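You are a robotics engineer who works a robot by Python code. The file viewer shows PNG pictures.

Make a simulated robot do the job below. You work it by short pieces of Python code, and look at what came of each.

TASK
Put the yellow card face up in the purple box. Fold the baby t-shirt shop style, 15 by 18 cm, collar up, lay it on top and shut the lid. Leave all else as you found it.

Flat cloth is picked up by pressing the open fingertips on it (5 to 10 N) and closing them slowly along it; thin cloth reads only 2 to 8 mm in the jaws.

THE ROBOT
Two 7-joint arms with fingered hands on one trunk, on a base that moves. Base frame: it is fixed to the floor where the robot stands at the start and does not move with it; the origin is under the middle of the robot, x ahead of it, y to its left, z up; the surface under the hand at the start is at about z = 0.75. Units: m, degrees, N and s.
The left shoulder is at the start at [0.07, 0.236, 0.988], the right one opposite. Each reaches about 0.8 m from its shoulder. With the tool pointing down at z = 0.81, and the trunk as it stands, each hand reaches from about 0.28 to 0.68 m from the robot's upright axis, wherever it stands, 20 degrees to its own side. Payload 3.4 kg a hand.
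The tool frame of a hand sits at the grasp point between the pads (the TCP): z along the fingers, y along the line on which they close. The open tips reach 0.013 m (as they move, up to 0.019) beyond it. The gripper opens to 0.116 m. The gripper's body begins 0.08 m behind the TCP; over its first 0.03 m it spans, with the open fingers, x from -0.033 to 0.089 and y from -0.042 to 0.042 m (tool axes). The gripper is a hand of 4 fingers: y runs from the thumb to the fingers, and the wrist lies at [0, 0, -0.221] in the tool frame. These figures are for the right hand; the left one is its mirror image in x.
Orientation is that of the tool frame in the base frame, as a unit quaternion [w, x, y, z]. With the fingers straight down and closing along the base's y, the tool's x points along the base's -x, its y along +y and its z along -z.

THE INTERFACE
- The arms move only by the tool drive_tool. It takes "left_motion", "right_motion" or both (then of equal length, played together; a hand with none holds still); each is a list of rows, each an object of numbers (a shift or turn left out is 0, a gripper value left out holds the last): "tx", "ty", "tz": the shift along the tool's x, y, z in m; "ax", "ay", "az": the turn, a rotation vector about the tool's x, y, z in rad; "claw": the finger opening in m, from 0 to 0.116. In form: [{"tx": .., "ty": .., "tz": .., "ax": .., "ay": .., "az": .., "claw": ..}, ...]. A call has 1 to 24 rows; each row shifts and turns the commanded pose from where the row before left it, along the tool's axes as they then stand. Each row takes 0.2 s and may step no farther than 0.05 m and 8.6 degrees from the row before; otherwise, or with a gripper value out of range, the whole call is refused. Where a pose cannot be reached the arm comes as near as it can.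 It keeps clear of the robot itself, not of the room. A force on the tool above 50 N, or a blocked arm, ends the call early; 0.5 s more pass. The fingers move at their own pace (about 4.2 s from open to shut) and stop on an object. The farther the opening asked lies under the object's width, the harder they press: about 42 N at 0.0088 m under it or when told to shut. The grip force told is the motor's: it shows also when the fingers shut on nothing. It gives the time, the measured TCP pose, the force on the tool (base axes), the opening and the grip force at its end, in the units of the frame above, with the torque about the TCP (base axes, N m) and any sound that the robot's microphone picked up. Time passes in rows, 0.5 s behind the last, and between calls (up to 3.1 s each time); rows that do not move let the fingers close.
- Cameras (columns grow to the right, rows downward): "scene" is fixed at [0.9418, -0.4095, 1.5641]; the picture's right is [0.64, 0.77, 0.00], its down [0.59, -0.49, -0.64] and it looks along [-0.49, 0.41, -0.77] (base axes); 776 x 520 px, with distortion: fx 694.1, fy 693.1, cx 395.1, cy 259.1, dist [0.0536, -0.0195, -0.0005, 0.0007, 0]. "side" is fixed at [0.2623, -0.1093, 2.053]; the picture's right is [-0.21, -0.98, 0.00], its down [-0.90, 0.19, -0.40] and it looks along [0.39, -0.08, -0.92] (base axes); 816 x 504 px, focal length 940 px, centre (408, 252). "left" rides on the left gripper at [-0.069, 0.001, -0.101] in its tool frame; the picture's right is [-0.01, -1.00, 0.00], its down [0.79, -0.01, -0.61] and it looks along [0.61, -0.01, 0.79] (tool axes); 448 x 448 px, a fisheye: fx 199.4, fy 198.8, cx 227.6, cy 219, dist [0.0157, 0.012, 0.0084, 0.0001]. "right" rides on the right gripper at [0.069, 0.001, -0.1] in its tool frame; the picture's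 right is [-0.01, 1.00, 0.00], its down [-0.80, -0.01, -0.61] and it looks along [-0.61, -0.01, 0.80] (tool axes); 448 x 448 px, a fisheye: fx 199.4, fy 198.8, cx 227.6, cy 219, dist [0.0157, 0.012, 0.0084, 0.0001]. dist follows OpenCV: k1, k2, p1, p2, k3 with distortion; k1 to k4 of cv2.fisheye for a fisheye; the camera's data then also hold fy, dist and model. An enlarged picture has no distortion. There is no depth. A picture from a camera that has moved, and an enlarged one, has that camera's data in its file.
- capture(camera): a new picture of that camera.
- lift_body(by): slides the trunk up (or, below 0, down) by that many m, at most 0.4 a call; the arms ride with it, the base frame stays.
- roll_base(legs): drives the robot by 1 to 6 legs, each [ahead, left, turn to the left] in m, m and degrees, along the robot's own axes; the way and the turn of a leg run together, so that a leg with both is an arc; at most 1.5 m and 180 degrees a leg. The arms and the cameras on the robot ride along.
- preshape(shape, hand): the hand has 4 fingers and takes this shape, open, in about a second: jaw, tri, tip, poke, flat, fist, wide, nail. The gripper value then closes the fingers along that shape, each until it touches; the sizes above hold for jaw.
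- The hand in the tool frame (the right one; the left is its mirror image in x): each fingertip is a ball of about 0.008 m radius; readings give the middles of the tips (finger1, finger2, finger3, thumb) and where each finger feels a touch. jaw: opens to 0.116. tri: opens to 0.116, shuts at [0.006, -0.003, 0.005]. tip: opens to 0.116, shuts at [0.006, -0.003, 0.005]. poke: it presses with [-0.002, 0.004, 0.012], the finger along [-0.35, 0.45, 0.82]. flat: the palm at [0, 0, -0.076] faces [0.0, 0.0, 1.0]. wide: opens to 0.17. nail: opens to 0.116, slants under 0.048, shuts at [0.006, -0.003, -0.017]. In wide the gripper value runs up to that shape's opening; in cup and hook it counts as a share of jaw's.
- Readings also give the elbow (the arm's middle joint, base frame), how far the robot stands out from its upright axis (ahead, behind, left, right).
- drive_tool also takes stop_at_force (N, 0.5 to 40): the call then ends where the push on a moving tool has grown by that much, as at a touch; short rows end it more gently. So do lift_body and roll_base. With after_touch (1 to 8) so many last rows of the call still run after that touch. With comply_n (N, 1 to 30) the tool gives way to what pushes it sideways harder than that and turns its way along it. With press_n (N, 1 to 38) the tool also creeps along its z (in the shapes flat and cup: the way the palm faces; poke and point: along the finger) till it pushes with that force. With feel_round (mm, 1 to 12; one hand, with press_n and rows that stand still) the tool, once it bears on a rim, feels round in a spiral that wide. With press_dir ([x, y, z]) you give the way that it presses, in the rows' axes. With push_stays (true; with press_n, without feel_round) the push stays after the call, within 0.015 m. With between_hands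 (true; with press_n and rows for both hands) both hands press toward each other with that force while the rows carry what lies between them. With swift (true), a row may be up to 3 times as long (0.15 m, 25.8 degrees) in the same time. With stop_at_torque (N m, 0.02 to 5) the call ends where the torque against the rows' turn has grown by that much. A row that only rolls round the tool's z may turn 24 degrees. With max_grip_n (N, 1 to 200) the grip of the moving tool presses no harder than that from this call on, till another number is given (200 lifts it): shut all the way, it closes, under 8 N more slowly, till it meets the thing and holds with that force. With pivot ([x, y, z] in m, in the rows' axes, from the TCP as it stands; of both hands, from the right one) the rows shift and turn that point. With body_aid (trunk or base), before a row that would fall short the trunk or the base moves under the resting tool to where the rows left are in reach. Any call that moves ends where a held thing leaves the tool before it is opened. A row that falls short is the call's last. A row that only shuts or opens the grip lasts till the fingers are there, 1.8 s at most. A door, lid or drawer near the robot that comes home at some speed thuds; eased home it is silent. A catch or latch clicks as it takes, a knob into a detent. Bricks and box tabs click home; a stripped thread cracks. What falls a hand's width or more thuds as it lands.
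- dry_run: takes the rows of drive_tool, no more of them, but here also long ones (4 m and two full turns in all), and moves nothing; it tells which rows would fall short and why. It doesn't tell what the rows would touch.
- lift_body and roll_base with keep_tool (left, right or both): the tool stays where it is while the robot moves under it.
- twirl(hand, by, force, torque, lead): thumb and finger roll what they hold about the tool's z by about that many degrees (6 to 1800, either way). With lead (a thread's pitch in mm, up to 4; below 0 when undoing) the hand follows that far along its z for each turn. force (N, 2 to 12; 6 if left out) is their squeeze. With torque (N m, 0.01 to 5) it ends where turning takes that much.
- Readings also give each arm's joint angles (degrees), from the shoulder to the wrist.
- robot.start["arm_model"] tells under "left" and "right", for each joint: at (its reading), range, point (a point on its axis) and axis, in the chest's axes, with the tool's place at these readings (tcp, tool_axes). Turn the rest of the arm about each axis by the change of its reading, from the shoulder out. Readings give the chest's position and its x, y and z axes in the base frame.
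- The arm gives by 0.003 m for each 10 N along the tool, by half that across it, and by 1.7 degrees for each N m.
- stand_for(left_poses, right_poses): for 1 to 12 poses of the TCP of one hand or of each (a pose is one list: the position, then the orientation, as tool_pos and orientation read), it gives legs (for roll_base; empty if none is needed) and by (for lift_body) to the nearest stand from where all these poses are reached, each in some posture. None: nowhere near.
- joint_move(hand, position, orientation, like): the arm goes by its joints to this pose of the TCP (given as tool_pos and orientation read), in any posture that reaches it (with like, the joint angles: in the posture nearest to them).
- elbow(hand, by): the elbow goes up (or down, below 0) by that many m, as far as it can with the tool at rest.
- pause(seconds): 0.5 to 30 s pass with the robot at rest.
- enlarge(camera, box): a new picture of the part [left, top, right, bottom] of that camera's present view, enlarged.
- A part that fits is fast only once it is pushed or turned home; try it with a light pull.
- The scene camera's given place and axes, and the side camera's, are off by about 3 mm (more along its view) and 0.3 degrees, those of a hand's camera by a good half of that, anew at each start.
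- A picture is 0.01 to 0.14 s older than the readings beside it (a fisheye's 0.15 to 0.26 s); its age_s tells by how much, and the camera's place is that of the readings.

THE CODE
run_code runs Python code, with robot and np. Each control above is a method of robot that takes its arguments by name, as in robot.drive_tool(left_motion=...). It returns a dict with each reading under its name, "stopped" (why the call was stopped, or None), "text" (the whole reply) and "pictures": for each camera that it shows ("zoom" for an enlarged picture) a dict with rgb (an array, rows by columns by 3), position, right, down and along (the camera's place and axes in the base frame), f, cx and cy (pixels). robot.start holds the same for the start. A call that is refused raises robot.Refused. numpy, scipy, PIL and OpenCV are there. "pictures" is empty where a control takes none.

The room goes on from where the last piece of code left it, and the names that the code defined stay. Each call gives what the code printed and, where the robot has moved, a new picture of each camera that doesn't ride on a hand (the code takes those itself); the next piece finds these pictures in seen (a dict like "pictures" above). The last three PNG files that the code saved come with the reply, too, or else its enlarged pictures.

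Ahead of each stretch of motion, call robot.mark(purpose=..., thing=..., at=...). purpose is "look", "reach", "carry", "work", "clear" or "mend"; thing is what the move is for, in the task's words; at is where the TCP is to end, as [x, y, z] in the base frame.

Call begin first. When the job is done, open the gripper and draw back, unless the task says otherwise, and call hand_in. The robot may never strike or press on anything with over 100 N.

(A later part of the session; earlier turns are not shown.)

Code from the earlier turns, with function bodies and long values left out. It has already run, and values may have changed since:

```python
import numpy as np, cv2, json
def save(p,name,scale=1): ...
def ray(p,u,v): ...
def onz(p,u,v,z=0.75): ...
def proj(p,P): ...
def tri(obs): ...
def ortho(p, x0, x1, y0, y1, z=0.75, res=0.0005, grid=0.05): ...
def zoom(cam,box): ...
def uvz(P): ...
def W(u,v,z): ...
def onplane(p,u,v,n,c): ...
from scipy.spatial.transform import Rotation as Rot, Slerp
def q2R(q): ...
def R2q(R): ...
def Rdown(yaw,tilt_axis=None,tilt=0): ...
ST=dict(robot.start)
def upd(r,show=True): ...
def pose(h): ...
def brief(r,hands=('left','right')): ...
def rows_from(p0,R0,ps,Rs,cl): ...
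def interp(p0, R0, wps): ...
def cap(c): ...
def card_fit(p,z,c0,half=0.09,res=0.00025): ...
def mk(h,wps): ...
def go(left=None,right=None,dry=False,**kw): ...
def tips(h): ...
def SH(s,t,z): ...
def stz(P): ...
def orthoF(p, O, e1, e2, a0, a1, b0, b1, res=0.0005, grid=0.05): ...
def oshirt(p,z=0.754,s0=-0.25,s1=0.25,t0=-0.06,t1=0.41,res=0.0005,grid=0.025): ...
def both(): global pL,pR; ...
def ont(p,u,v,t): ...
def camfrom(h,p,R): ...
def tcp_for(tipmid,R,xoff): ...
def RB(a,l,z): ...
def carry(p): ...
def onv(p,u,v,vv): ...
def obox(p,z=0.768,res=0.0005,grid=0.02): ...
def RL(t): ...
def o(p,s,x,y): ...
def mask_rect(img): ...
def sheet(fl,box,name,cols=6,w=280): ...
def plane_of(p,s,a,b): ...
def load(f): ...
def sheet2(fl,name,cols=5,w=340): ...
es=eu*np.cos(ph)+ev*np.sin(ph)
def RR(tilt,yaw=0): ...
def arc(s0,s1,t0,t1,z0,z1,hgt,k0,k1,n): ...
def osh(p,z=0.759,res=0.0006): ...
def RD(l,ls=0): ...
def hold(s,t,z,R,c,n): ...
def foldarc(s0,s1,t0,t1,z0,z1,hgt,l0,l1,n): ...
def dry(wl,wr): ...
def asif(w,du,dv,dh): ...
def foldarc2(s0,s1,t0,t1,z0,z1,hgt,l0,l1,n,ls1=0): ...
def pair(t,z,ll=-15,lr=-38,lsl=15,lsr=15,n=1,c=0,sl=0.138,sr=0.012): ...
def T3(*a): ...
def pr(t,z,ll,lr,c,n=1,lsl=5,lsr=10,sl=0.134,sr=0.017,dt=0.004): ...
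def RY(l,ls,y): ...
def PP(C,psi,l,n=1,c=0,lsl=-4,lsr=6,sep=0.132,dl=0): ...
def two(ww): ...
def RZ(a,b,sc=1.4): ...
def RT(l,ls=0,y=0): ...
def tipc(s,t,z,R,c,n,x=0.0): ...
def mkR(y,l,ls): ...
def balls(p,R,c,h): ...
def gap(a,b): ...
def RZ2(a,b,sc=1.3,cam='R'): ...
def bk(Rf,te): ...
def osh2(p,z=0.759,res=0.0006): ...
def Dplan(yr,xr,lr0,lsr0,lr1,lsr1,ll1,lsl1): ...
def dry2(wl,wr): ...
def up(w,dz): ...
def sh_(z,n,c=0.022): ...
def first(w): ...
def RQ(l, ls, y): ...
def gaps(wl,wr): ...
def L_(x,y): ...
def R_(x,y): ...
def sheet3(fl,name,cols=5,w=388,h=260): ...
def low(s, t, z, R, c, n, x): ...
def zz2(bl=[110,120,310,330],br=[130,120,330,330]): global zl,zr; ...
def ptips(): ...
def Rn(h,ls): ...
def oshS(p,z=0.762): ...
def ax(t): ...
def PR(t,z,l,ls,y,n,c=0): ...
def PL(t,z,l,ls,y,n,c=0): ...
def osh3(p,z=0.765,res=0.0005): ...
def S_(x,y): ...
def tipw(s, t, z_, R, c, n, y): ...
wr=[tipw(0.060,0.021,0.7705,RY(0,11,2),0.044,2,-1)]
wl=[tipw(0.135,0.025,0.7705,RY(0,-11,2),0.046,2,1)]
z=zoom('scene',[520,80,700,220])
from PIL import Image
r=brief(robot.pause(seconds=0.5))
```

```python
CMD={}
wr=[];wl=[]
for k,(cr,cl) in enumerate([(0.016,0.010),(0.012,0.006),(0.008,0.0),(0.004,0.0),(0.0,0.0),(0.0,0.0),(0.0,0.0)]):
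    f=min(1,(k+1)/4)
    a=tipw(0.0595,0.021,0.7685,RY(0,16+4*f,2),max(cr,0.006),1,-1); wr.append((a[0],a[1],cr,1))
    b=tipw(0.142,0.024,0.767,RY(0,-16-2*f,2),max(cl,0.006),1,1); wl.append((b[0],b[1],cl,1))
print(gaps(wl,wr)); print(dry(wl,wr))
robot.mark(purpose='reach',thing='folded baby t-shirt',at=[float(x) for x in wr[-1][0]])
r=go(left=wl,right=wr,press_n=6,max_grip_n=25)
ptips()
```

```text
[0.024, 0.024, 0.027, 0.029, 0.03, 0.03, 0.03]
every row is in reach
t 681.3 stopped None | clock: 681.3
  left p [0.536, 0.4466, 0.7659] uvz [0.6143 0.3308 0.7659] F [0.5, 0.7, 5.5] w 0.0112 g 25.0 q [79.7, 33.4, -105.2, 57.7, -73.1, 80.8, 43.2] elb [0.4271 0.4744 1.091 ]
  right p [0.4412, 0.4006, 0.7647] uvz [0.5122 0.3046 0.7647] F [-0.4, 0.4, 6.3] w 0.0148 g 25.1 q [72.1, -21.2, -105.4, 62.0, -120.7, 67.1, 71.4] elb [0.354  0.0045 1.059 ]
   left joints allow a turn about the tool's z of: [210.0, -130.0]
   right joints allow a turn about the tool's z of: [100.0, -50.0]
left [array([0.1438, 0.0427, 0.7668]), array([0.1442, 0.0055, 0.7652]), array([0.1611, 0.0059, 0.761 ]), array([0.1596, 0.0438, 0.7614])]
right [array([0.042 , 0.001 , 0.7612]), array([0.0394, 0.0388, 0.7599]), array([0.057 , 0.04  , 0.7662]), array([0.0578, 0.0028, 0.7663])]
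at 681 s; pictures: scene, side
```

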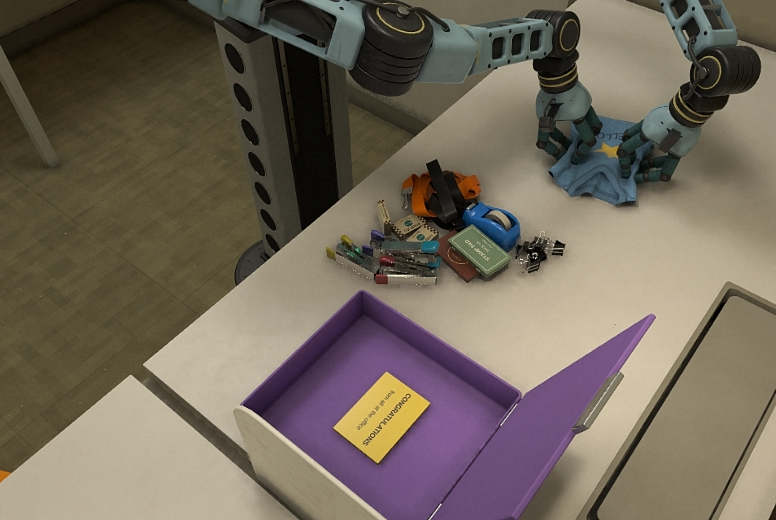

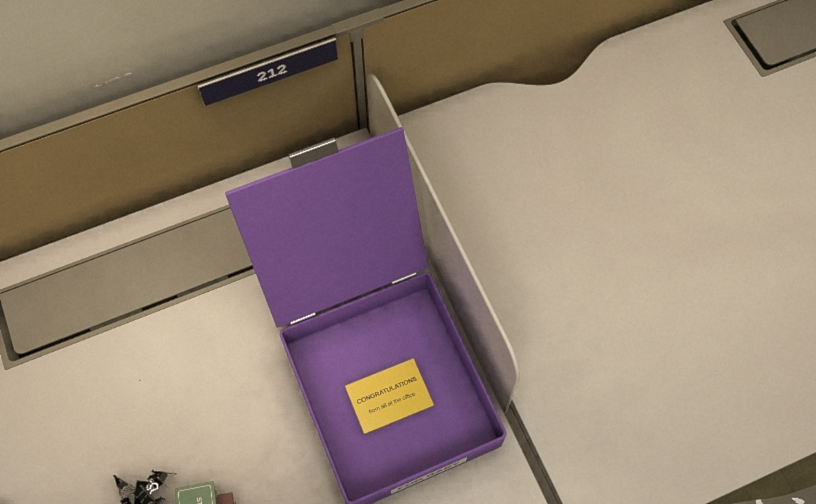

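```python
both()
z=zoom('scene',[520,80,700,220]); Image.fromarray(z['rgb']).save('z1.png')
```

```text
at 681 s; pictures: lr.png, z1.png
```

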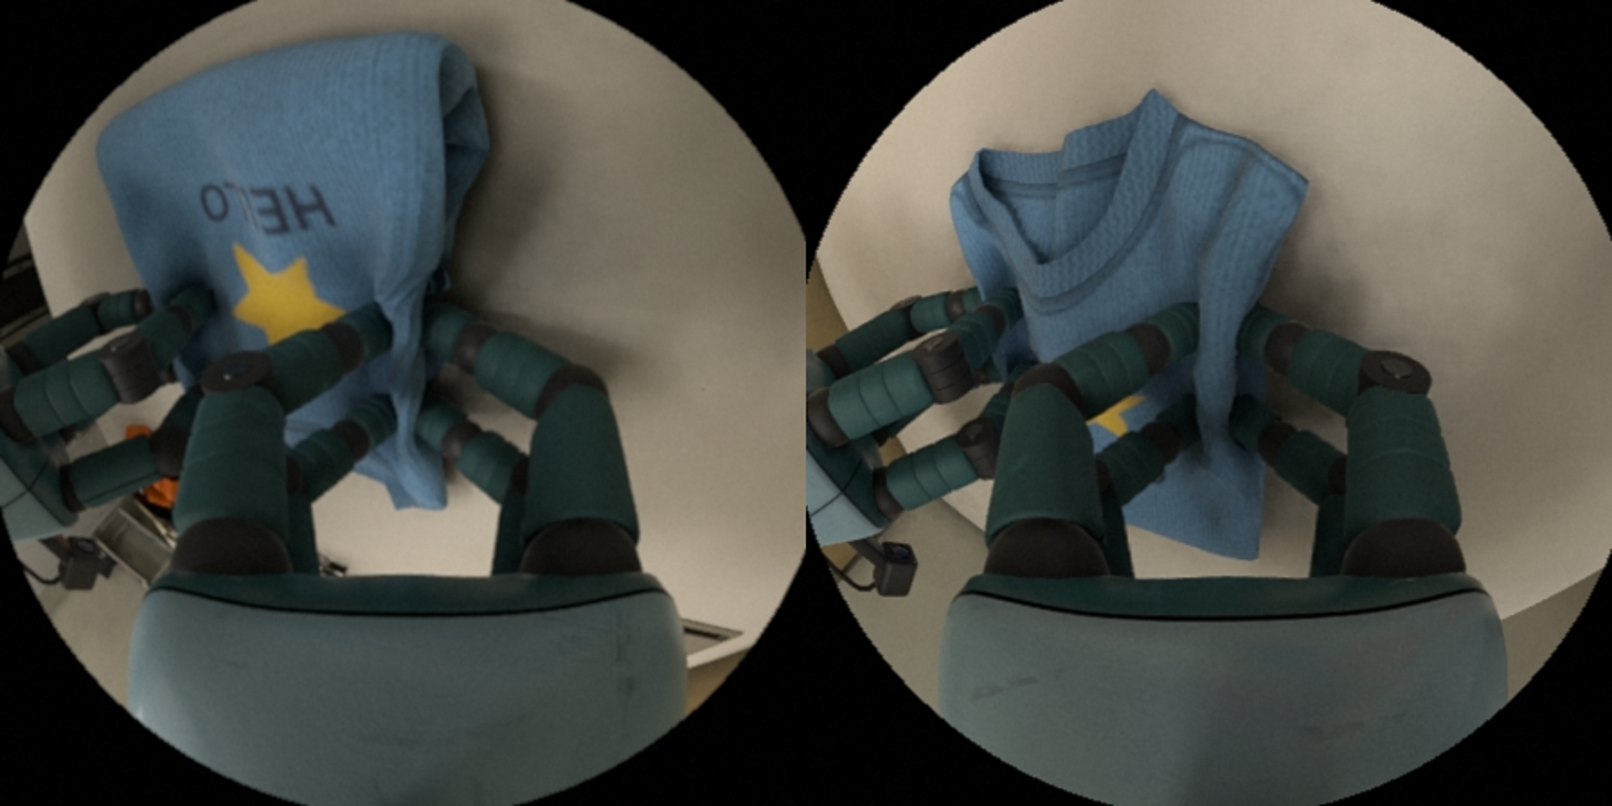

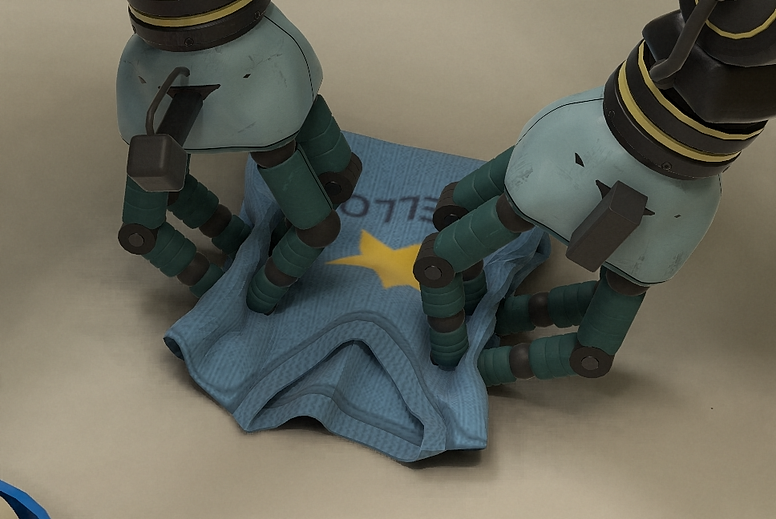

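```python
def PQ(C,psi,l,n=1,lsl=-14,lsr=14,sep=0.104,c=0.0,cl=None):
    Q=Rot.from_euler('z',psi+2,degrees=True).as_matrix()@Rot.from_rotvec(es*np.radians(-l)).as_matrix()
    d=Q@es; Rl=Q@RD(0,lsl); Rr=Q@RD(0,lsr)
    return (tcp_for(C+d*sep/2,Rl,0),Rl,c if cl is None else cl,n),(tcp_for(C-d*sep/2,Rr,0),Rr,c,n)
CMD={}
a,b=PQ(SH(0.1005,0.0225,0.7635),0,0,1,-18,20,0.103)
for w,h in((a,'left'),(b,'right')):
    p,R=pose(h); print(h,np.round(w[0]-p,4),np.degrees(Rot.from_matrix(R.T@w[1]).magnitude()))
wl,wr=two([PQ(SH(0.1005,0.0235,0.775),0,3,2,-17,19,0.103),PQ(SH(0.1005,0.028,0.805),0,14,4,-15,15,0.104)])
print(gaps(wl,wr),dry(wl,wr))
robot.mark(purpose='carry',thing='folded baby t-shirt',at=[float(x) for x in wr[-1][0]])
r=go(left=wl,right=wr)
```

```text
left [0.0008 0.0001 0.0024] 0.3023514670613361
right [-0.0003  0.0004  0.0035] 0.19794476852389764
[0.028, 0.028, 0.027, 0.025, 0.024, 0.023] right hand would fall short: row 2, 3, 4, 5, 6 (row 2: the arm would meet the robot's body; short by 0.008 m and 2.0 degrees; no clear posture reaches the last pose from here; it does with the base 0.071 m ahead and 0.071 to the left; it does with the tool turned by [13.0, 7.0, 4.0] degrees about the base axes; with body_aid the robot looks for a place from which the rows are in reach)
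t 682.1 stopped None | clock: 682.1
  left p [0.5361, 0.4476, 0.7774] uvz [0.6146 0.3317 0.7774] F [-1.8, 0.3, -1.4] w 0.0112 g 25.0 q [81.0, 37.8, -104.2, 63.8, -73.2, 78.7, 43.9] elb [0.4209 0.494  1.098 ]
  right p [0.4417, 0.4016, 0.7674] uvz [0.5129 0.3055 0.7674] F [0.3, 0.2, 0.1] w 0.0148 g 24.5 q [72.5, -22.1, -105.4, 61.4, -120.4, 68.3, 71.2] elb [0.3528 0.0088 1.061 ]
   right hand out of reach, approached as far as the arm can: row 2 (row 2: the arm would meet the robot's body; short by 0.008 m and 2.0 degrees)
   left joints allow a turn about the tool's z of: [210.0, -130.0]
   right joints allow a turn about the tool's z of: [80.0, -10.0]
at 682 s; pictures: scene, side
```

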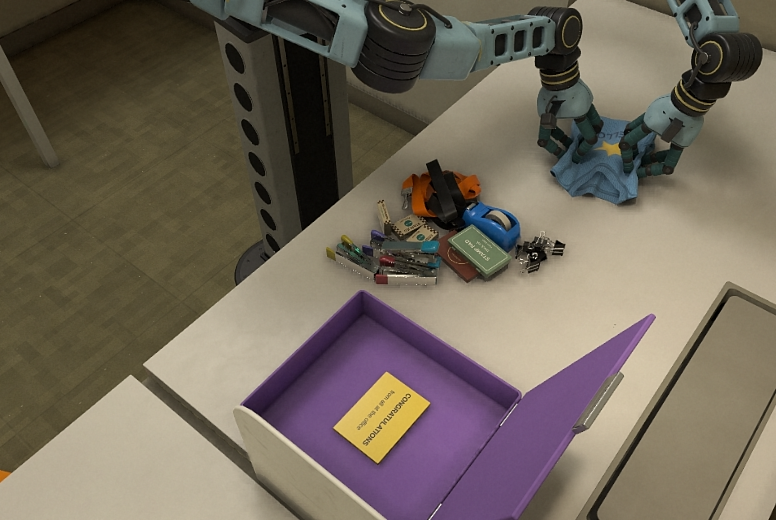

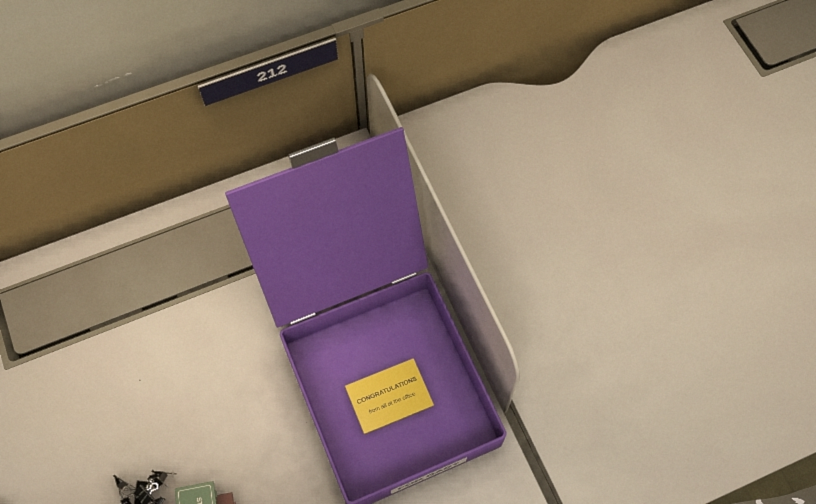

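```python
both()
z=zoom('scene',[520,70,700,210]); Image.fromarray(z['rgb']).save('z1.png')
```

```text
at 682 s; pictures: lr.png, z1.png
```

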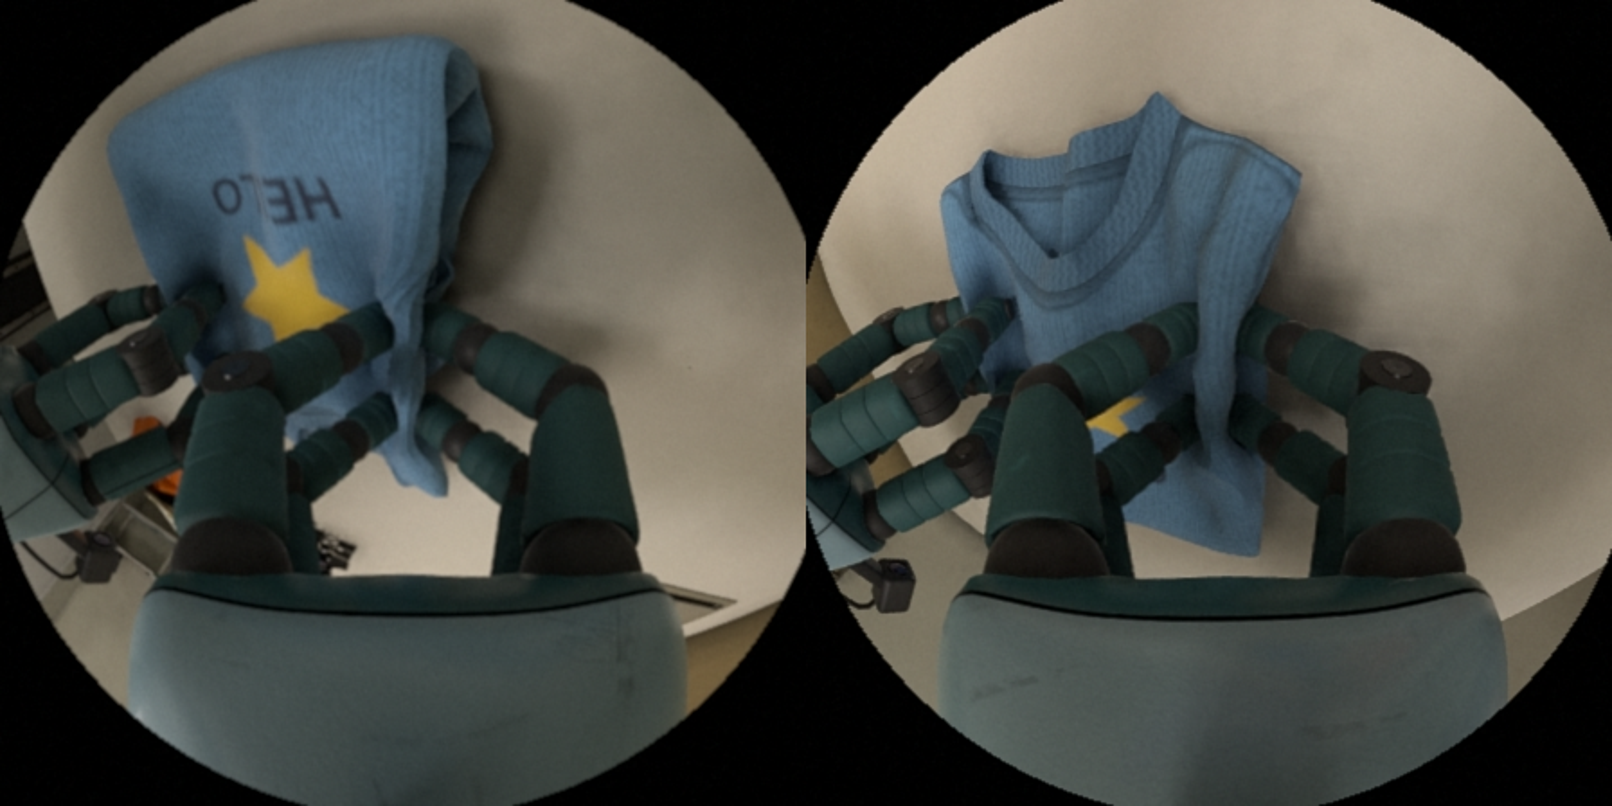

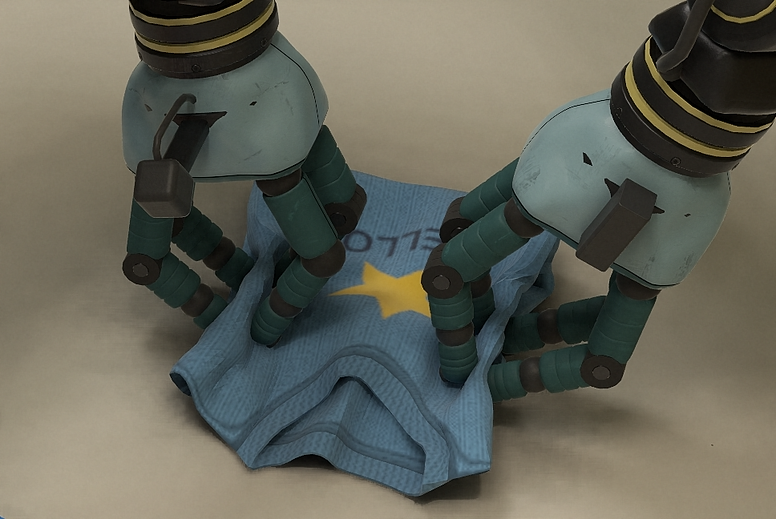

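```python
CMD={}
def T(ww):
    wl,wr=two(ww); return min(gaps(wl,wr)),dry(wl,wr)[:260]
for name,ww in dict(
 A=[PQ(SH(0.1005,0.0235,0.78),0,0,2,-17,19,0.103),PQ(SH(0.1005,0.025,0.805),0,0,3,-15,15,0.104)],
 B=[PQ(SH(0.1005,0.0235,0.78),1,0,2,-17,19,0.103),PQ(SH(0.1005,0.02,0.81),6,5,3,-15,15,0.104)],
 C=[PQ(SH(0.1005,0.02,0.78),1,0,2,-17,19,0.103),PQ(SH(0.1005,0.0,0.81),6,8,3,-15,15,0.104)],
 D=[PQ(SH(0.1005,0.02,0.78),1,0,2,-17,19,0.103),PQ(SH(0.1005,0.0,0.81),6,8,3,-15,15,0.104),PQ(SH(0.09,-0.05,0.88),30,20,5,-15,13,0.104),PQ(SH(0.06,-0.14,0.96),68,25,7,-15,13,0.104)],
).items(): print(name,T(ww))
```

```text
A (0.023, 'every row is in reach')
B (0.023, 'every row is in reach')
C (0.023, 'every row is in reach')
D (0.016, 'every row is in reach')
at 682 s; pictures: scene, side
```

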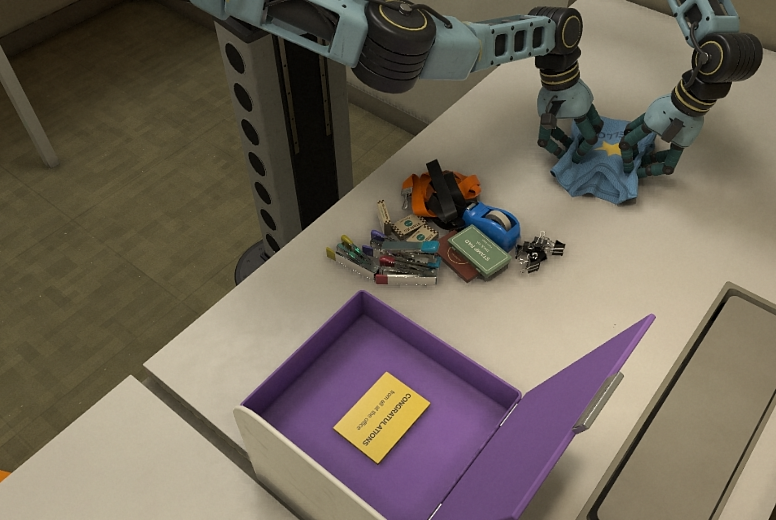

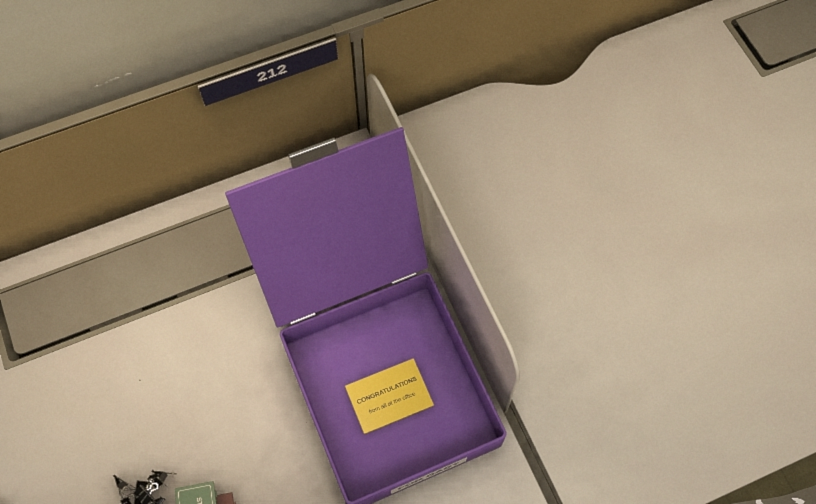

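```python
def GO(ww,purpose='carry',thing='folded baby t-shirt',ming=0.004,**kw):
    wl,wr=two(ww); g=min(gaps(wl,wr)); d=dry(wl,wr); print(g,d[:300])
    if d.strip()!='every row is in reach' or g<ming: print('NOT RUN'); return
    robot.mark(purpose=purpose,thing=thing,at=[float(x) for x in wr[-1][0]])
    return go(left=wl,right=wr,**kw)
r=GO([PQ(SH(0.1005,0.0235,0.78),1,0,2,-17,19,0.103),PQ(SH(0.1005,0.02,0.81),6,5,3,-15,15,0.104)])
```

```text
0.023 every row is in reach
t 684.6 stopped None | clock: 684.6
  left p [0.5346, 0.4502, 0.8147] uvz [0.6136 0.3346 0.8147] F [-1.0, 0.2, -1.5] w 0.0112 g 25.2 q [84.9, 44.7, -102.7, 73.3, -73.1, 77.9, 52.4] elb [0.4083 0.5221 1.116 ]
  right p [0.4444, 0.3933, 0.8138] uvz [0.5139 0.2968 0.8138] F [-0.2, 0.8, -1.3] w 0.0148 g 25.0 q [78.1, -22.1, -100.5, 62.0, -112.8, 76.3, 60.7] elb [0.3599 0.0084 1.086 ]
   left joints allow a turn about the tool's z of: [220.0, -120.0]
   right joints allow a turn about the tool's z of: [110.0, -230.0]
at 685 s; pictures: scene, side
```

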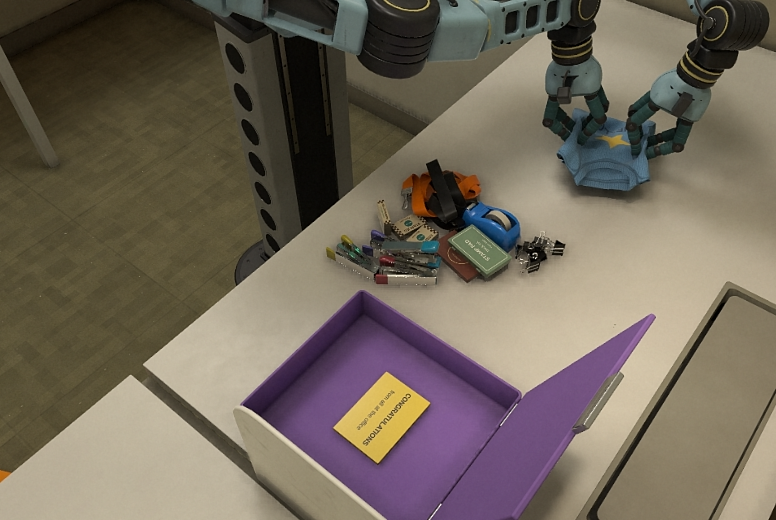

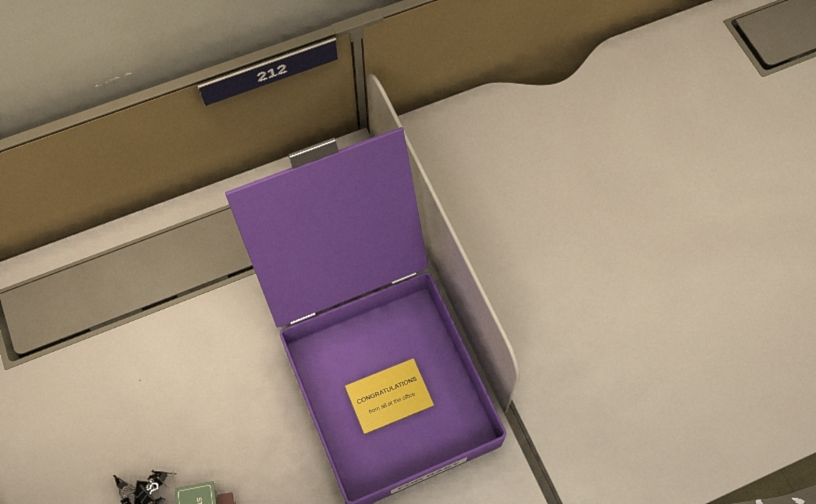

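```python
both()
z=zoom('scene',[520,70,700,210]); Image.fromarray(z['rgb']).save('z1.png')
```

```text
at 686 s; pictures: lr.png, z1.png
```

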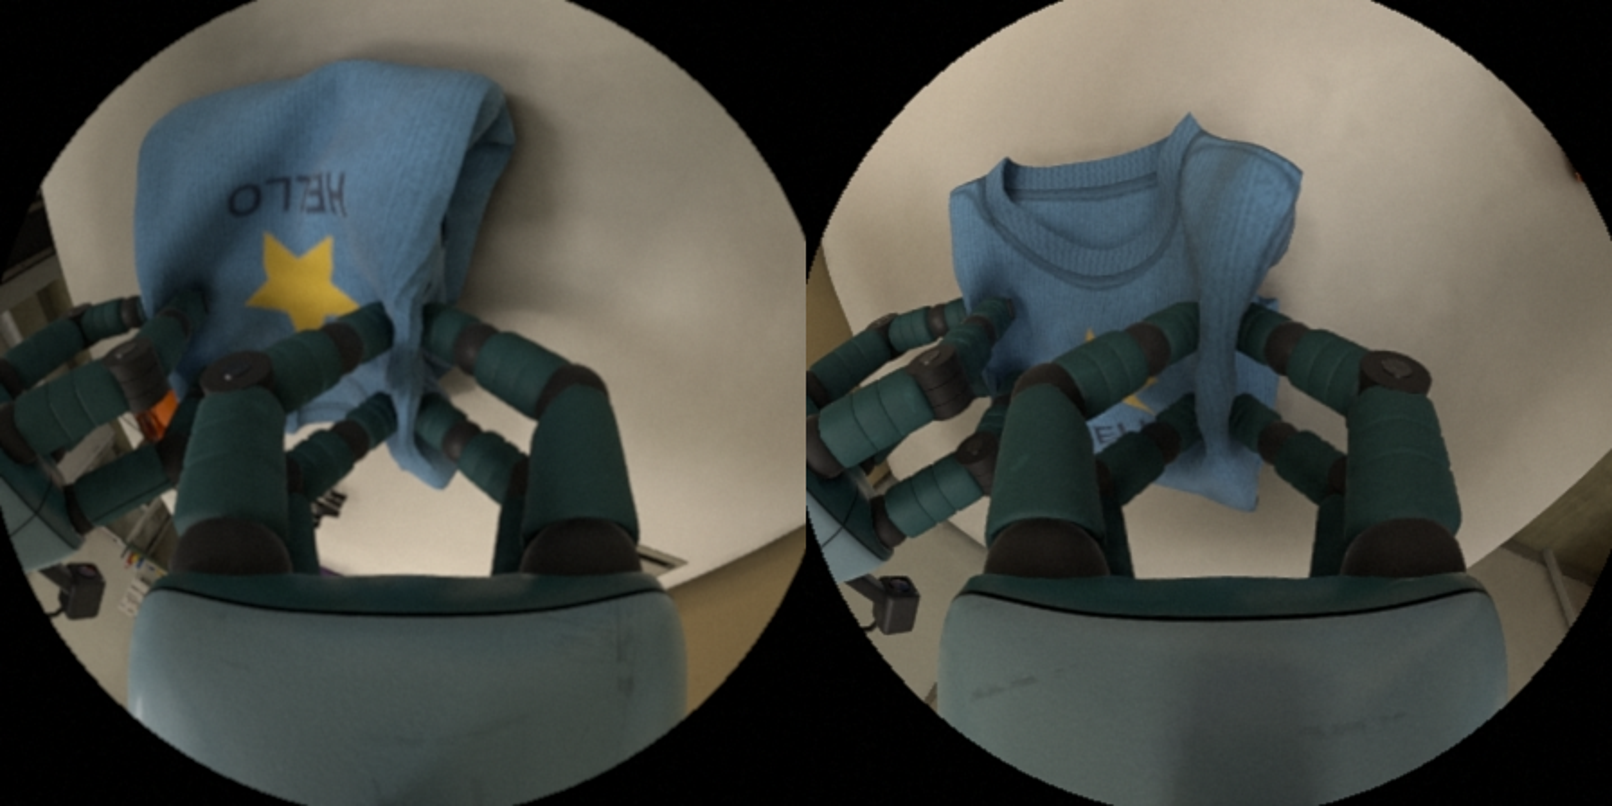

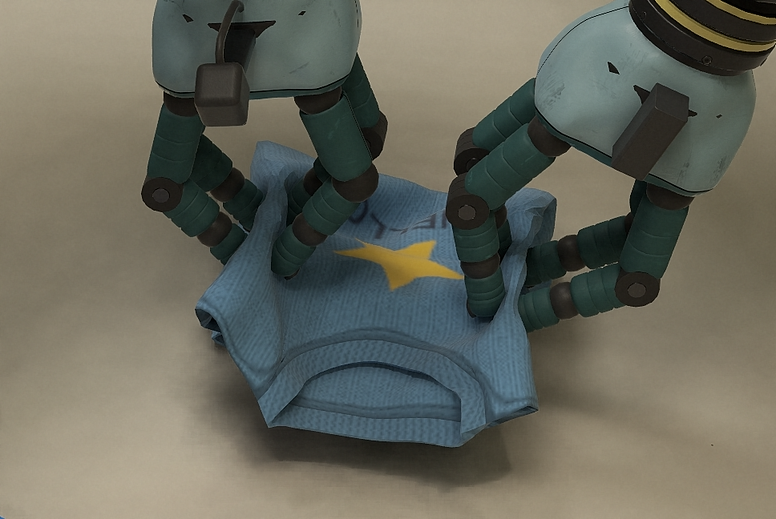

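```python
zz2([190,30,330,290],[190,80,330,300])
zsn=zoom('scene',[545,110,665,200]); Image.fromarray(zsn['rgb']).save('z1.png')
```

```text
at 686 s; pictures: zz.png, z1.png
```

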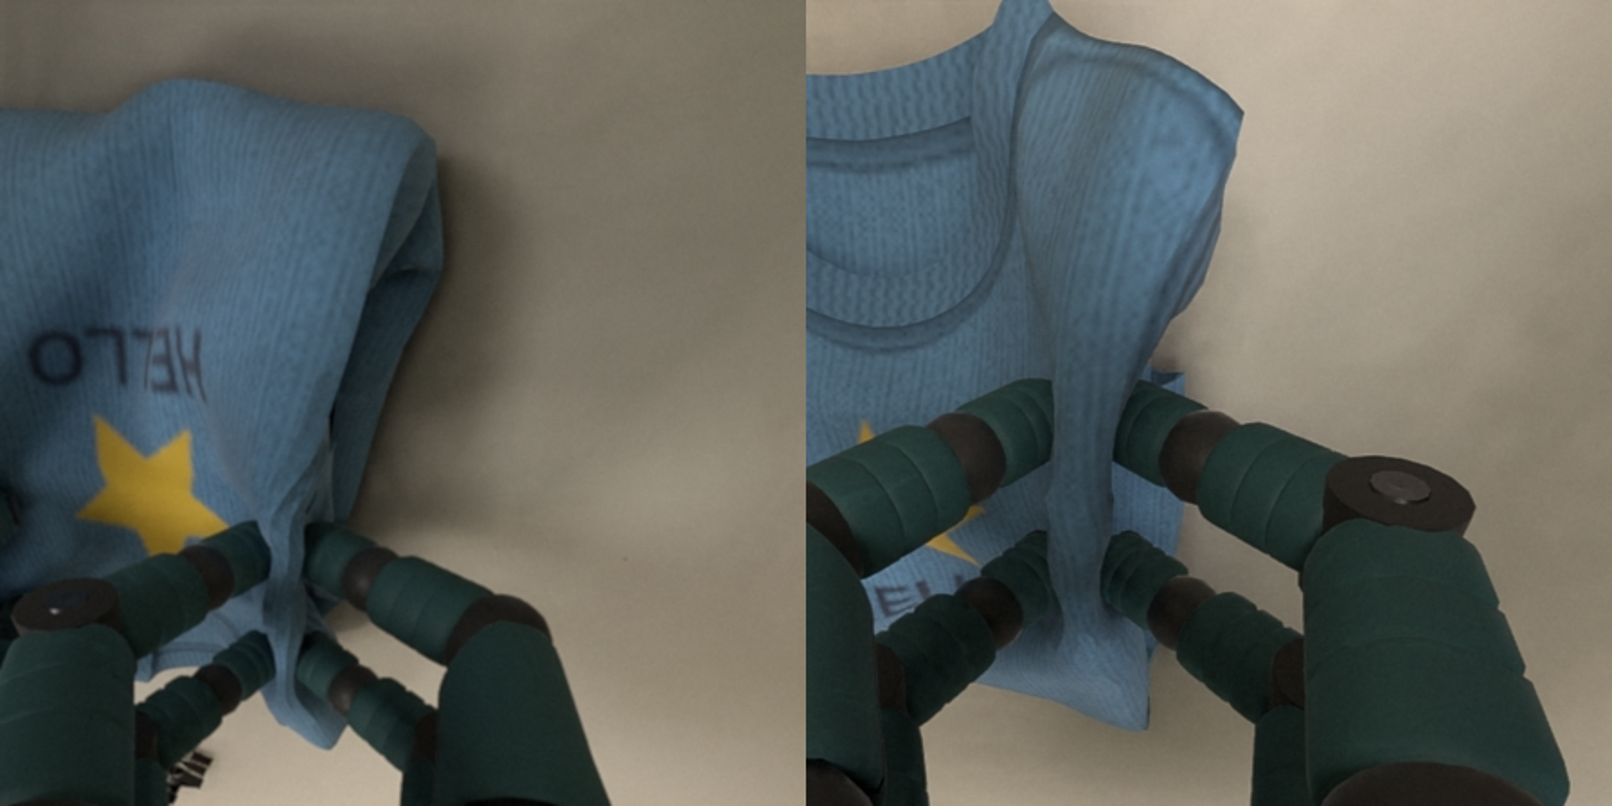

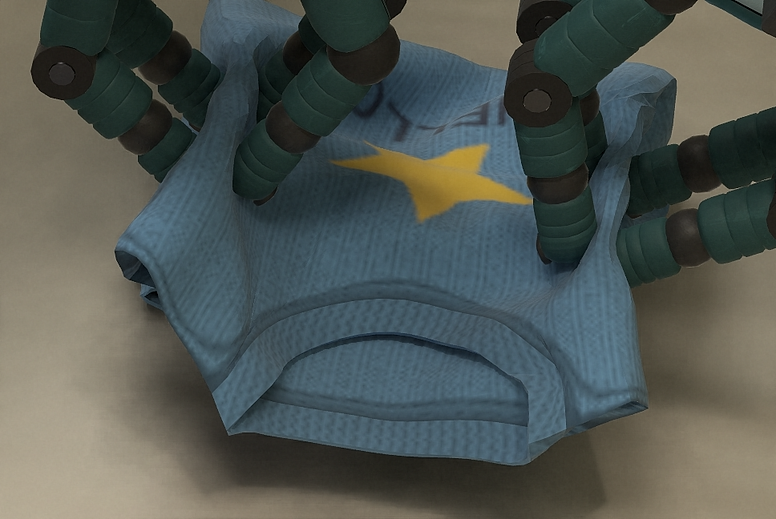

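```python
X,e=tri([R_(1183,375),(zsn,141,297)]); print(stz(X),e)
for nm,o in dict(r1=R_(1183,375),r2=R_(1180,540),r3=R_(1150,650),r4=R_(1147,728),l1=L_(443,265),l2=L_(400,365),l3=L_(352,520),l4=L_(340,605),l0=L_(436,145)).items():
    print(nm,[stz(onz(*o,z)) for z in (0.755,0.765,0.78)])
print(stz(onz(zsn,141,297,0.757)))
print(tri([L_(436,145),(zsn,672,75)]))
print(stz(tri([L_(436,145),(zsn,672,75)])[0]))
print('shoulder near',stz(tri([R_(1243,113),(zsn,116,250)])[0]))
```

```text
[0.0369 0.0006 0.7558] [0.0017, 0.0017]
r1 [array([0.0353, 0.0004, 0.755 ]), array([ 0.035 , -0.0027,  0.765 ]), array([ 0.0345, -0.0075,  0.78  ])]
r2 [array([0.0231, 0.0534, 0.755 ]), array([0.0235, 0.047 , 0.765 ]), array([0.0242, 0.0374, 0.78  ])]
r3 [array([0.0221, 0.1043, 0.755 ]), array([0.0226, 0.0948, 0.765 ]), array([0.0233, 0.0804, 0.78  ])]
r4 [array([0.014 , 0.1473, 0.755 ]), array([0.015 , 0.1351, 0.765 ]), array([0.0165, 0.1168, 0.78  ])]
l1 [array([0.1686, 0.1043, 0.755 ]), array([0.1685, 0.1046, 0.765 ]), array([0.1685, 0.105 , 0.78  ])]
l2 [array([0.1645, 0.0811, 0.755 ]), array([0.1647, 0.0829, 0.765 ]), array([0.1651, 0.0856, 0.78  ])]
l3 [array([0.1621, 0.0289, 0.755 ]), array([0.1624, 0.0341, 0.765 ]), array([0.163, 0.042, 0.78 ])]
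l4 [array([ 0.1662, -0.0128,  0.755 ]), array([ 0.1663, -0.0048,  0.765 ]), array([0.1665, 0.0073, 0.78  ])]
l0 [array([0.1596, 0.124 , 0.755 ]), array([0.1601, 0.1229, 0.765 ]), array([0.1609, 0.1214, 0.78  ])]
[ 0.0388 -0.0001  0.757 ]
(array([0.504 , 0.5365, 0.7959]), [0.0025, 0.0025])
[0.1593 0.1197 0.7959]
shoulder near [ 0.0359 -0.0555  0.8186]
at 686 s; pictures: none, as the robot has not moved
```

```python
def ln(c,dz=0.006,mx=18): return min(mx,np.degrees(np.arcsin(dz/(0.016+c))))
Rh=tipw(0.057,0.0205,0.769,RY(0,23,2),0.0,1,-1)
wl,wr=two([PQ(SH(0.1005,0.0225,0.78),1,0,3,-17,19,0.103),PQ(SH(0.1005,0.0225,0.766),0,0,2,-17,22,0.103)])
print(gaps(wl,wr),dry(wl,wr))
hold=wr[-1]
# left: open, rise, shift, come down
wl2=[tipw(0.143,0.025,0.769,RY(0,-13,2),0.010,1,1),tipw(0.143,0.025,0.772,RY(0,-11,2),0.020,2,1),tipw(0.142,0.025,0.778,RY(0,-9,2),0.036,3,1),tipw(0.136,0.028,0.792,RY(0,-7,2),0.054,3,1),tipw(0.118,0.037,0.792,RY(0,-6,2),0.054,2,1),tipw(0.117,0.037,0.768,RY(0,-5,2),0.054,3,1)]
wr2=[(hold[0],hold[1],0,sum(w[3] for w in wl2))]
print(gaps(wl+wl2,wr+wr2),dry(wl+wl2,wr+wr2))
# later poses
for lsl in(-28,-32,-36):
    a=tipw(0.117,0.037,0.772,RY(0,lsl,2),0.0,5,1)
    for sr,tr in((0.072,0.02),(0.075,0.02),(0.075,0.035)):
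        g=[gap(a[:3],tipw(sr,tr,0.766,RY(0,ln(c),2),c,1,-1)[:3]) for c in(0.054,0.036,0.02,0.01,0.0)]
        print(lsl,sr,tr,g)
    print(dry([a],[tipw(0.075,0.02,0.766,RY(0,5,2),0.054,5,-1)])[:200])
```

```text
[0.025, 0.026, 0.028, 0.029, 0.03] every row is in reach
[0.025, 0.026, 0.028, 0.029, 0.03, 0.028, 0.026, 0.027, 0.024, 0.026, 0.028, 0.023, 0.024, 0.026, 0.018, 0.012, 0.008, 0.007, 0.007] every row is in reach
-28 0.072 0.02 [0.003, 0.001, 0.0, 0.0, 0.001]
-28 0.075 0.02 [0.001, -0.0, -0.001, -0.001, -0.001]
-28 0.075 0.035 [-0.004, -0.006, -0.008, -0.008, -0.007]
right hand would fall short: row 2, 3, 4, 5 (row 2: the arm would meet the robot's body; short by 0.01 m and 3.0 degrees; no clear posture reaches the last pose from here; it does with the base 0.071 
-32 0.072 0.02 [0.005, 0.004, 0.003, 0.003, 0.004]
-32 0.075 0.02 [0.004, 0.002, 0.001, 0.001, 0.002]
-32 0.075 0.035 [-0.002, -0.003, -0.005, -0.005, -0.004]
right hand would fall short: row 2, 3, 4, 5 (row 2: the arm would meet the robot's body; short by 0.01 m and 3.0 degrees; no clear posture reaches the last pose from here; it does with the base 0.071 
-36 0.072 0.02 [0.008, 0.006, 0.006, 0.006, 0.007]
-36 0.075 0.02 [0.006, 0.004, 0.003, 0.004, 0.005]
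-36 0.075 0.035 [0.001, -0.001, -0.002, -0.002, -0.001]
right hand would fall short: row 2, 3, 4, 5 (row 2: the arm would meet the robot's body; short by 0.01 m and 3.0 degrees; no clear posture reaches the last pose from here; it does with the base 0.071
at 686 s; pictures: scene, side
```

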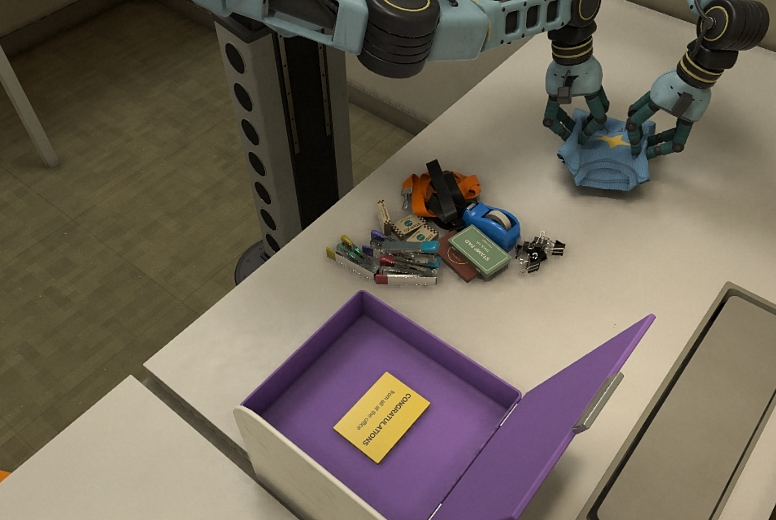

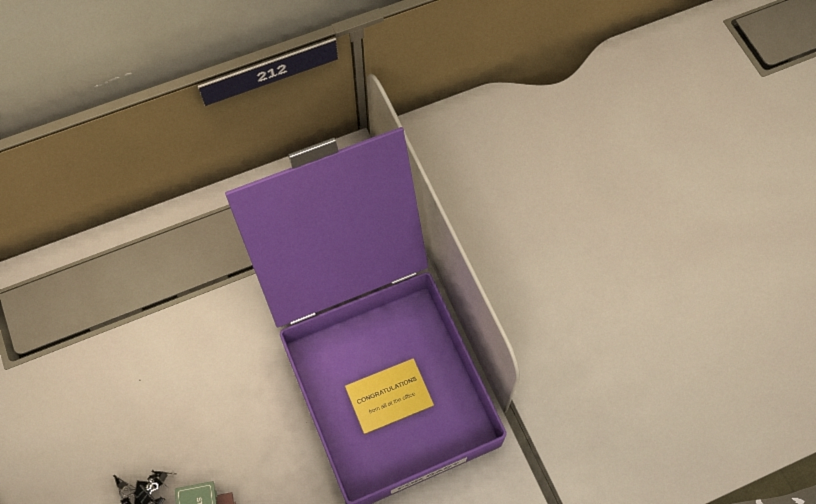

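```python
def pin(s,t,sg,cs,z=0.766,dz=0.006,mx=18,n0=4):
    # sg=+1 right (near edge), -1 left (far edge)
    return [tipw(s,t,z,RY(0,sg*ln(max(c,0.004),dz,mx),2),max(c,0.004),n0 if i==0 else 1,-sg)[:2]+(c,n0 if i==0 else 1) for i,c in enumerate(cs)]
cs=[0.054,0.036,0.02,0.01,0.0]
Rr_=pin(0.074,0.02,1,cs); Ll_=pin(0.117,0.037,-1,cs)+[tipw(0.117,0.037,0.772,RY(0,-33,2),0.0,3,1)]
for du,dv,dh in[(0,0,0),(0.025,0,0),(0.025,0,8),(0.025,0.02,4),(0.025,0.03,8),(0.025,0,4),(0.035,0,8)]:
    a=dry(asif(Ll_,du,dv,dh),None)[:110]; b=dry(None,asif(Rr_,du,dv,dh))[:110]
    print(du,dv,dh,'|',a,'|',b)
```

```text
0 0 0 | every row is in reach | right hand would fall short: row 1, 2, 3, 4, 5 (row 1: the arm would meet the robot's body; short by 0.004 m a
0.025 0 0 | every row is in reach | right hand would fall short: row 2, 3, 4, 5 (row 2: the arm would meet the robot's body; short by 0.013 m and 
0.025 0 8 | every row is in reach | every row is in reach
0.025 0.02 4 | every row is in reach | every row is in reach
0.025 0.03 8 | every row is in reach | every row is in reach
0.025 0 4 | every row is in reach | every row is in reach
0.035 0 8 | every row is in reach | every row is in reach
at 686 s; pictures: scene, side
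```

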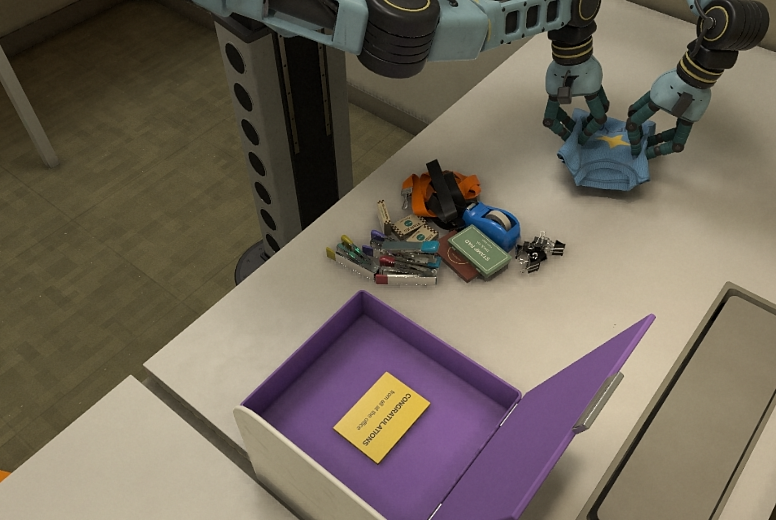

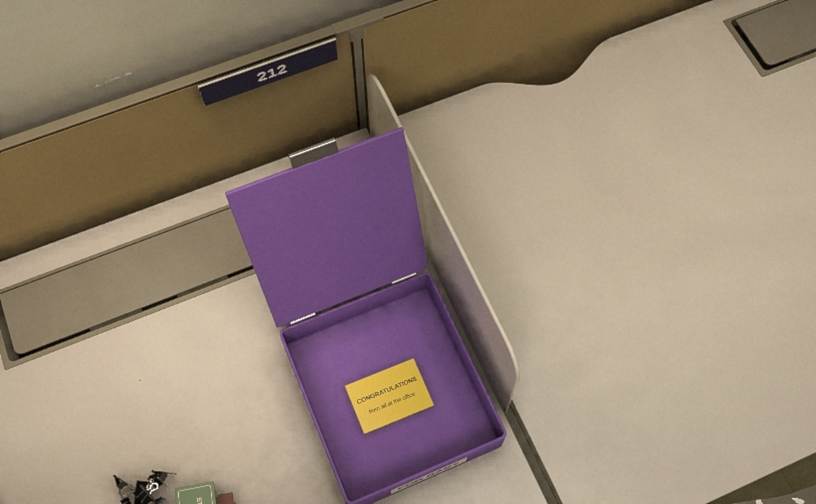

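```python
robot.mark(purpose='mend',thing='folded baby t-shirt',at=[float(x) for x in pose('right')[0]])
r=brief(robot.roll_base(legs=[[0.024,0.003,8.0]],keep_tool='both'))
CMD={}
print(ST['robot x, y, heading'],uvz(np.array(list(ST['robot x, y, heading'][:2])+[0])))
ptips()
r=GO([PQ(SH(0.1005,0.0225,0.78),1,0,3,-17,19,0.103),PQ(SH(0.1005,0.0225,0.7665),0,0,2,-17,23,0.103)],purpose='mend')
ptips()
```

```text
t 688.3 stopped None | clock: 688.3
  left p [0.5352, 0.4483, 0.814] uvz [0.6138 0.3326 0.814 ] F [-1.0, 0.4, -1.3] w 0.0112 g 25.0 q [84.1, 33.7, -101.7, 69.7, -73.5, 78.8, 52.6] elb [0.4071 0.5213 1.111 ]
  right p [0.4446, 0.3913, 0.8145] uvz [0.5137 0.2948 0.8145] F [0.2, 1.1, -1.5] w 0.0148 g 24.7 q [79.9, -9.7, -100.8, 78.9, -114.0, 79.4, 72.7] elb [ 0.4244 -0.0057  1.09  ]
[0.062, 0.1759, 11.1] [0.0958 0.16   0.    ]
left [array([0.1417, 0.0434, 0.8127]), array([0.1464, 0.0065, 0.8146]), array([0.1634, 0.0086, 0.8113]), array([0.1576, 0.0459, 0.808 ])]
right [array([ 0.0431, -0.0096,  0.8133]), array([0.0367, 0.0275, 0.8087]), array([0.054 , 0.0309, 0.813 ]), array([ 0.0602, -0.0066,  0.8166])]
0.025 every row is in reach
t 689.9 stopped None | clock: 689.9
  left p [0.537, 0.4472, 0.7719] uvz [0.6154 0.3312 0.7719] F [-1.1, -0.1, 0.3] w 0.0112 g 25.2 q [79.9, 24.0, -104.0, 56.5, -75.3, 81.8, 44.1] elb [0.4219 0.4785 1.089 ]
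  right p [0.4402, 0.4009, 0.7714] uvz [0.5113 0.3051 0.7714] F [0.4, -0.2, 0.1] w 0.0148 g 25.3 q [75.0, -9.1, -106.5, 81.6, -127.2, 71.7, 87.6] elb [ 0.4187 -0.0086  1.065 ]
   left joints allow a turn about the tool's z of: [210.0, -130.0]
   right joints allow a turn about the tool's z of: [110.0, -270.0]
left [array([0.145 , 0.0428, 0.7726]), array([0.1453, 0.0056, 0.771 ]), array([0.1623, 0.0061, 0.7671]), array([0.1609, 0.0439, 0.7675])]
right [array([0.0414, 0.0017, 0.7676]), array([0.0389, 0.0395, 0.7661]), array([0.0563, 0.0397, 0.7743]), array([0.0573, 0.0029, 0.7733])]
at 690 s; pictures: scene, side
```

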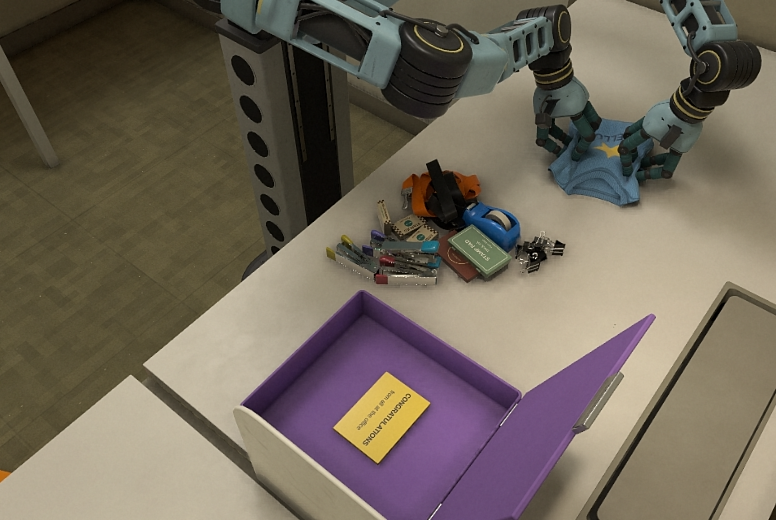

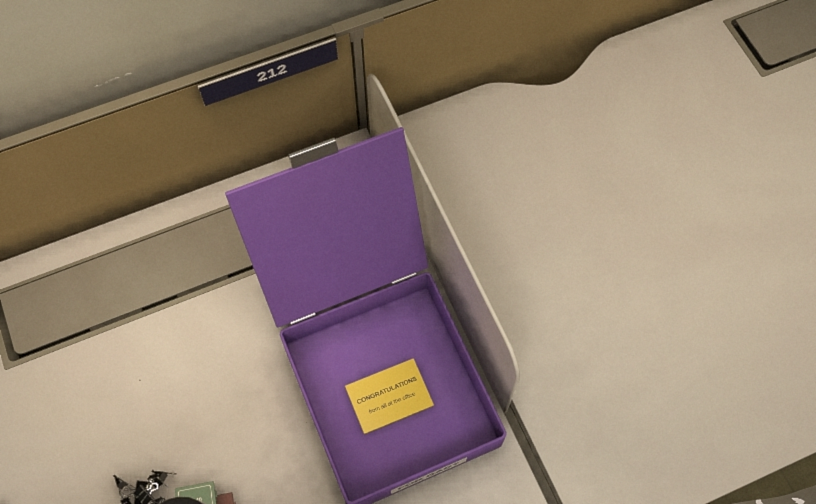

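```python
both()
z=zoom('scene',[520,80,700,220]); Image.fromarray(z['rgb']).save('z1.png')
```

```text
at 691 s; pictures: lr.png, z1.png
```

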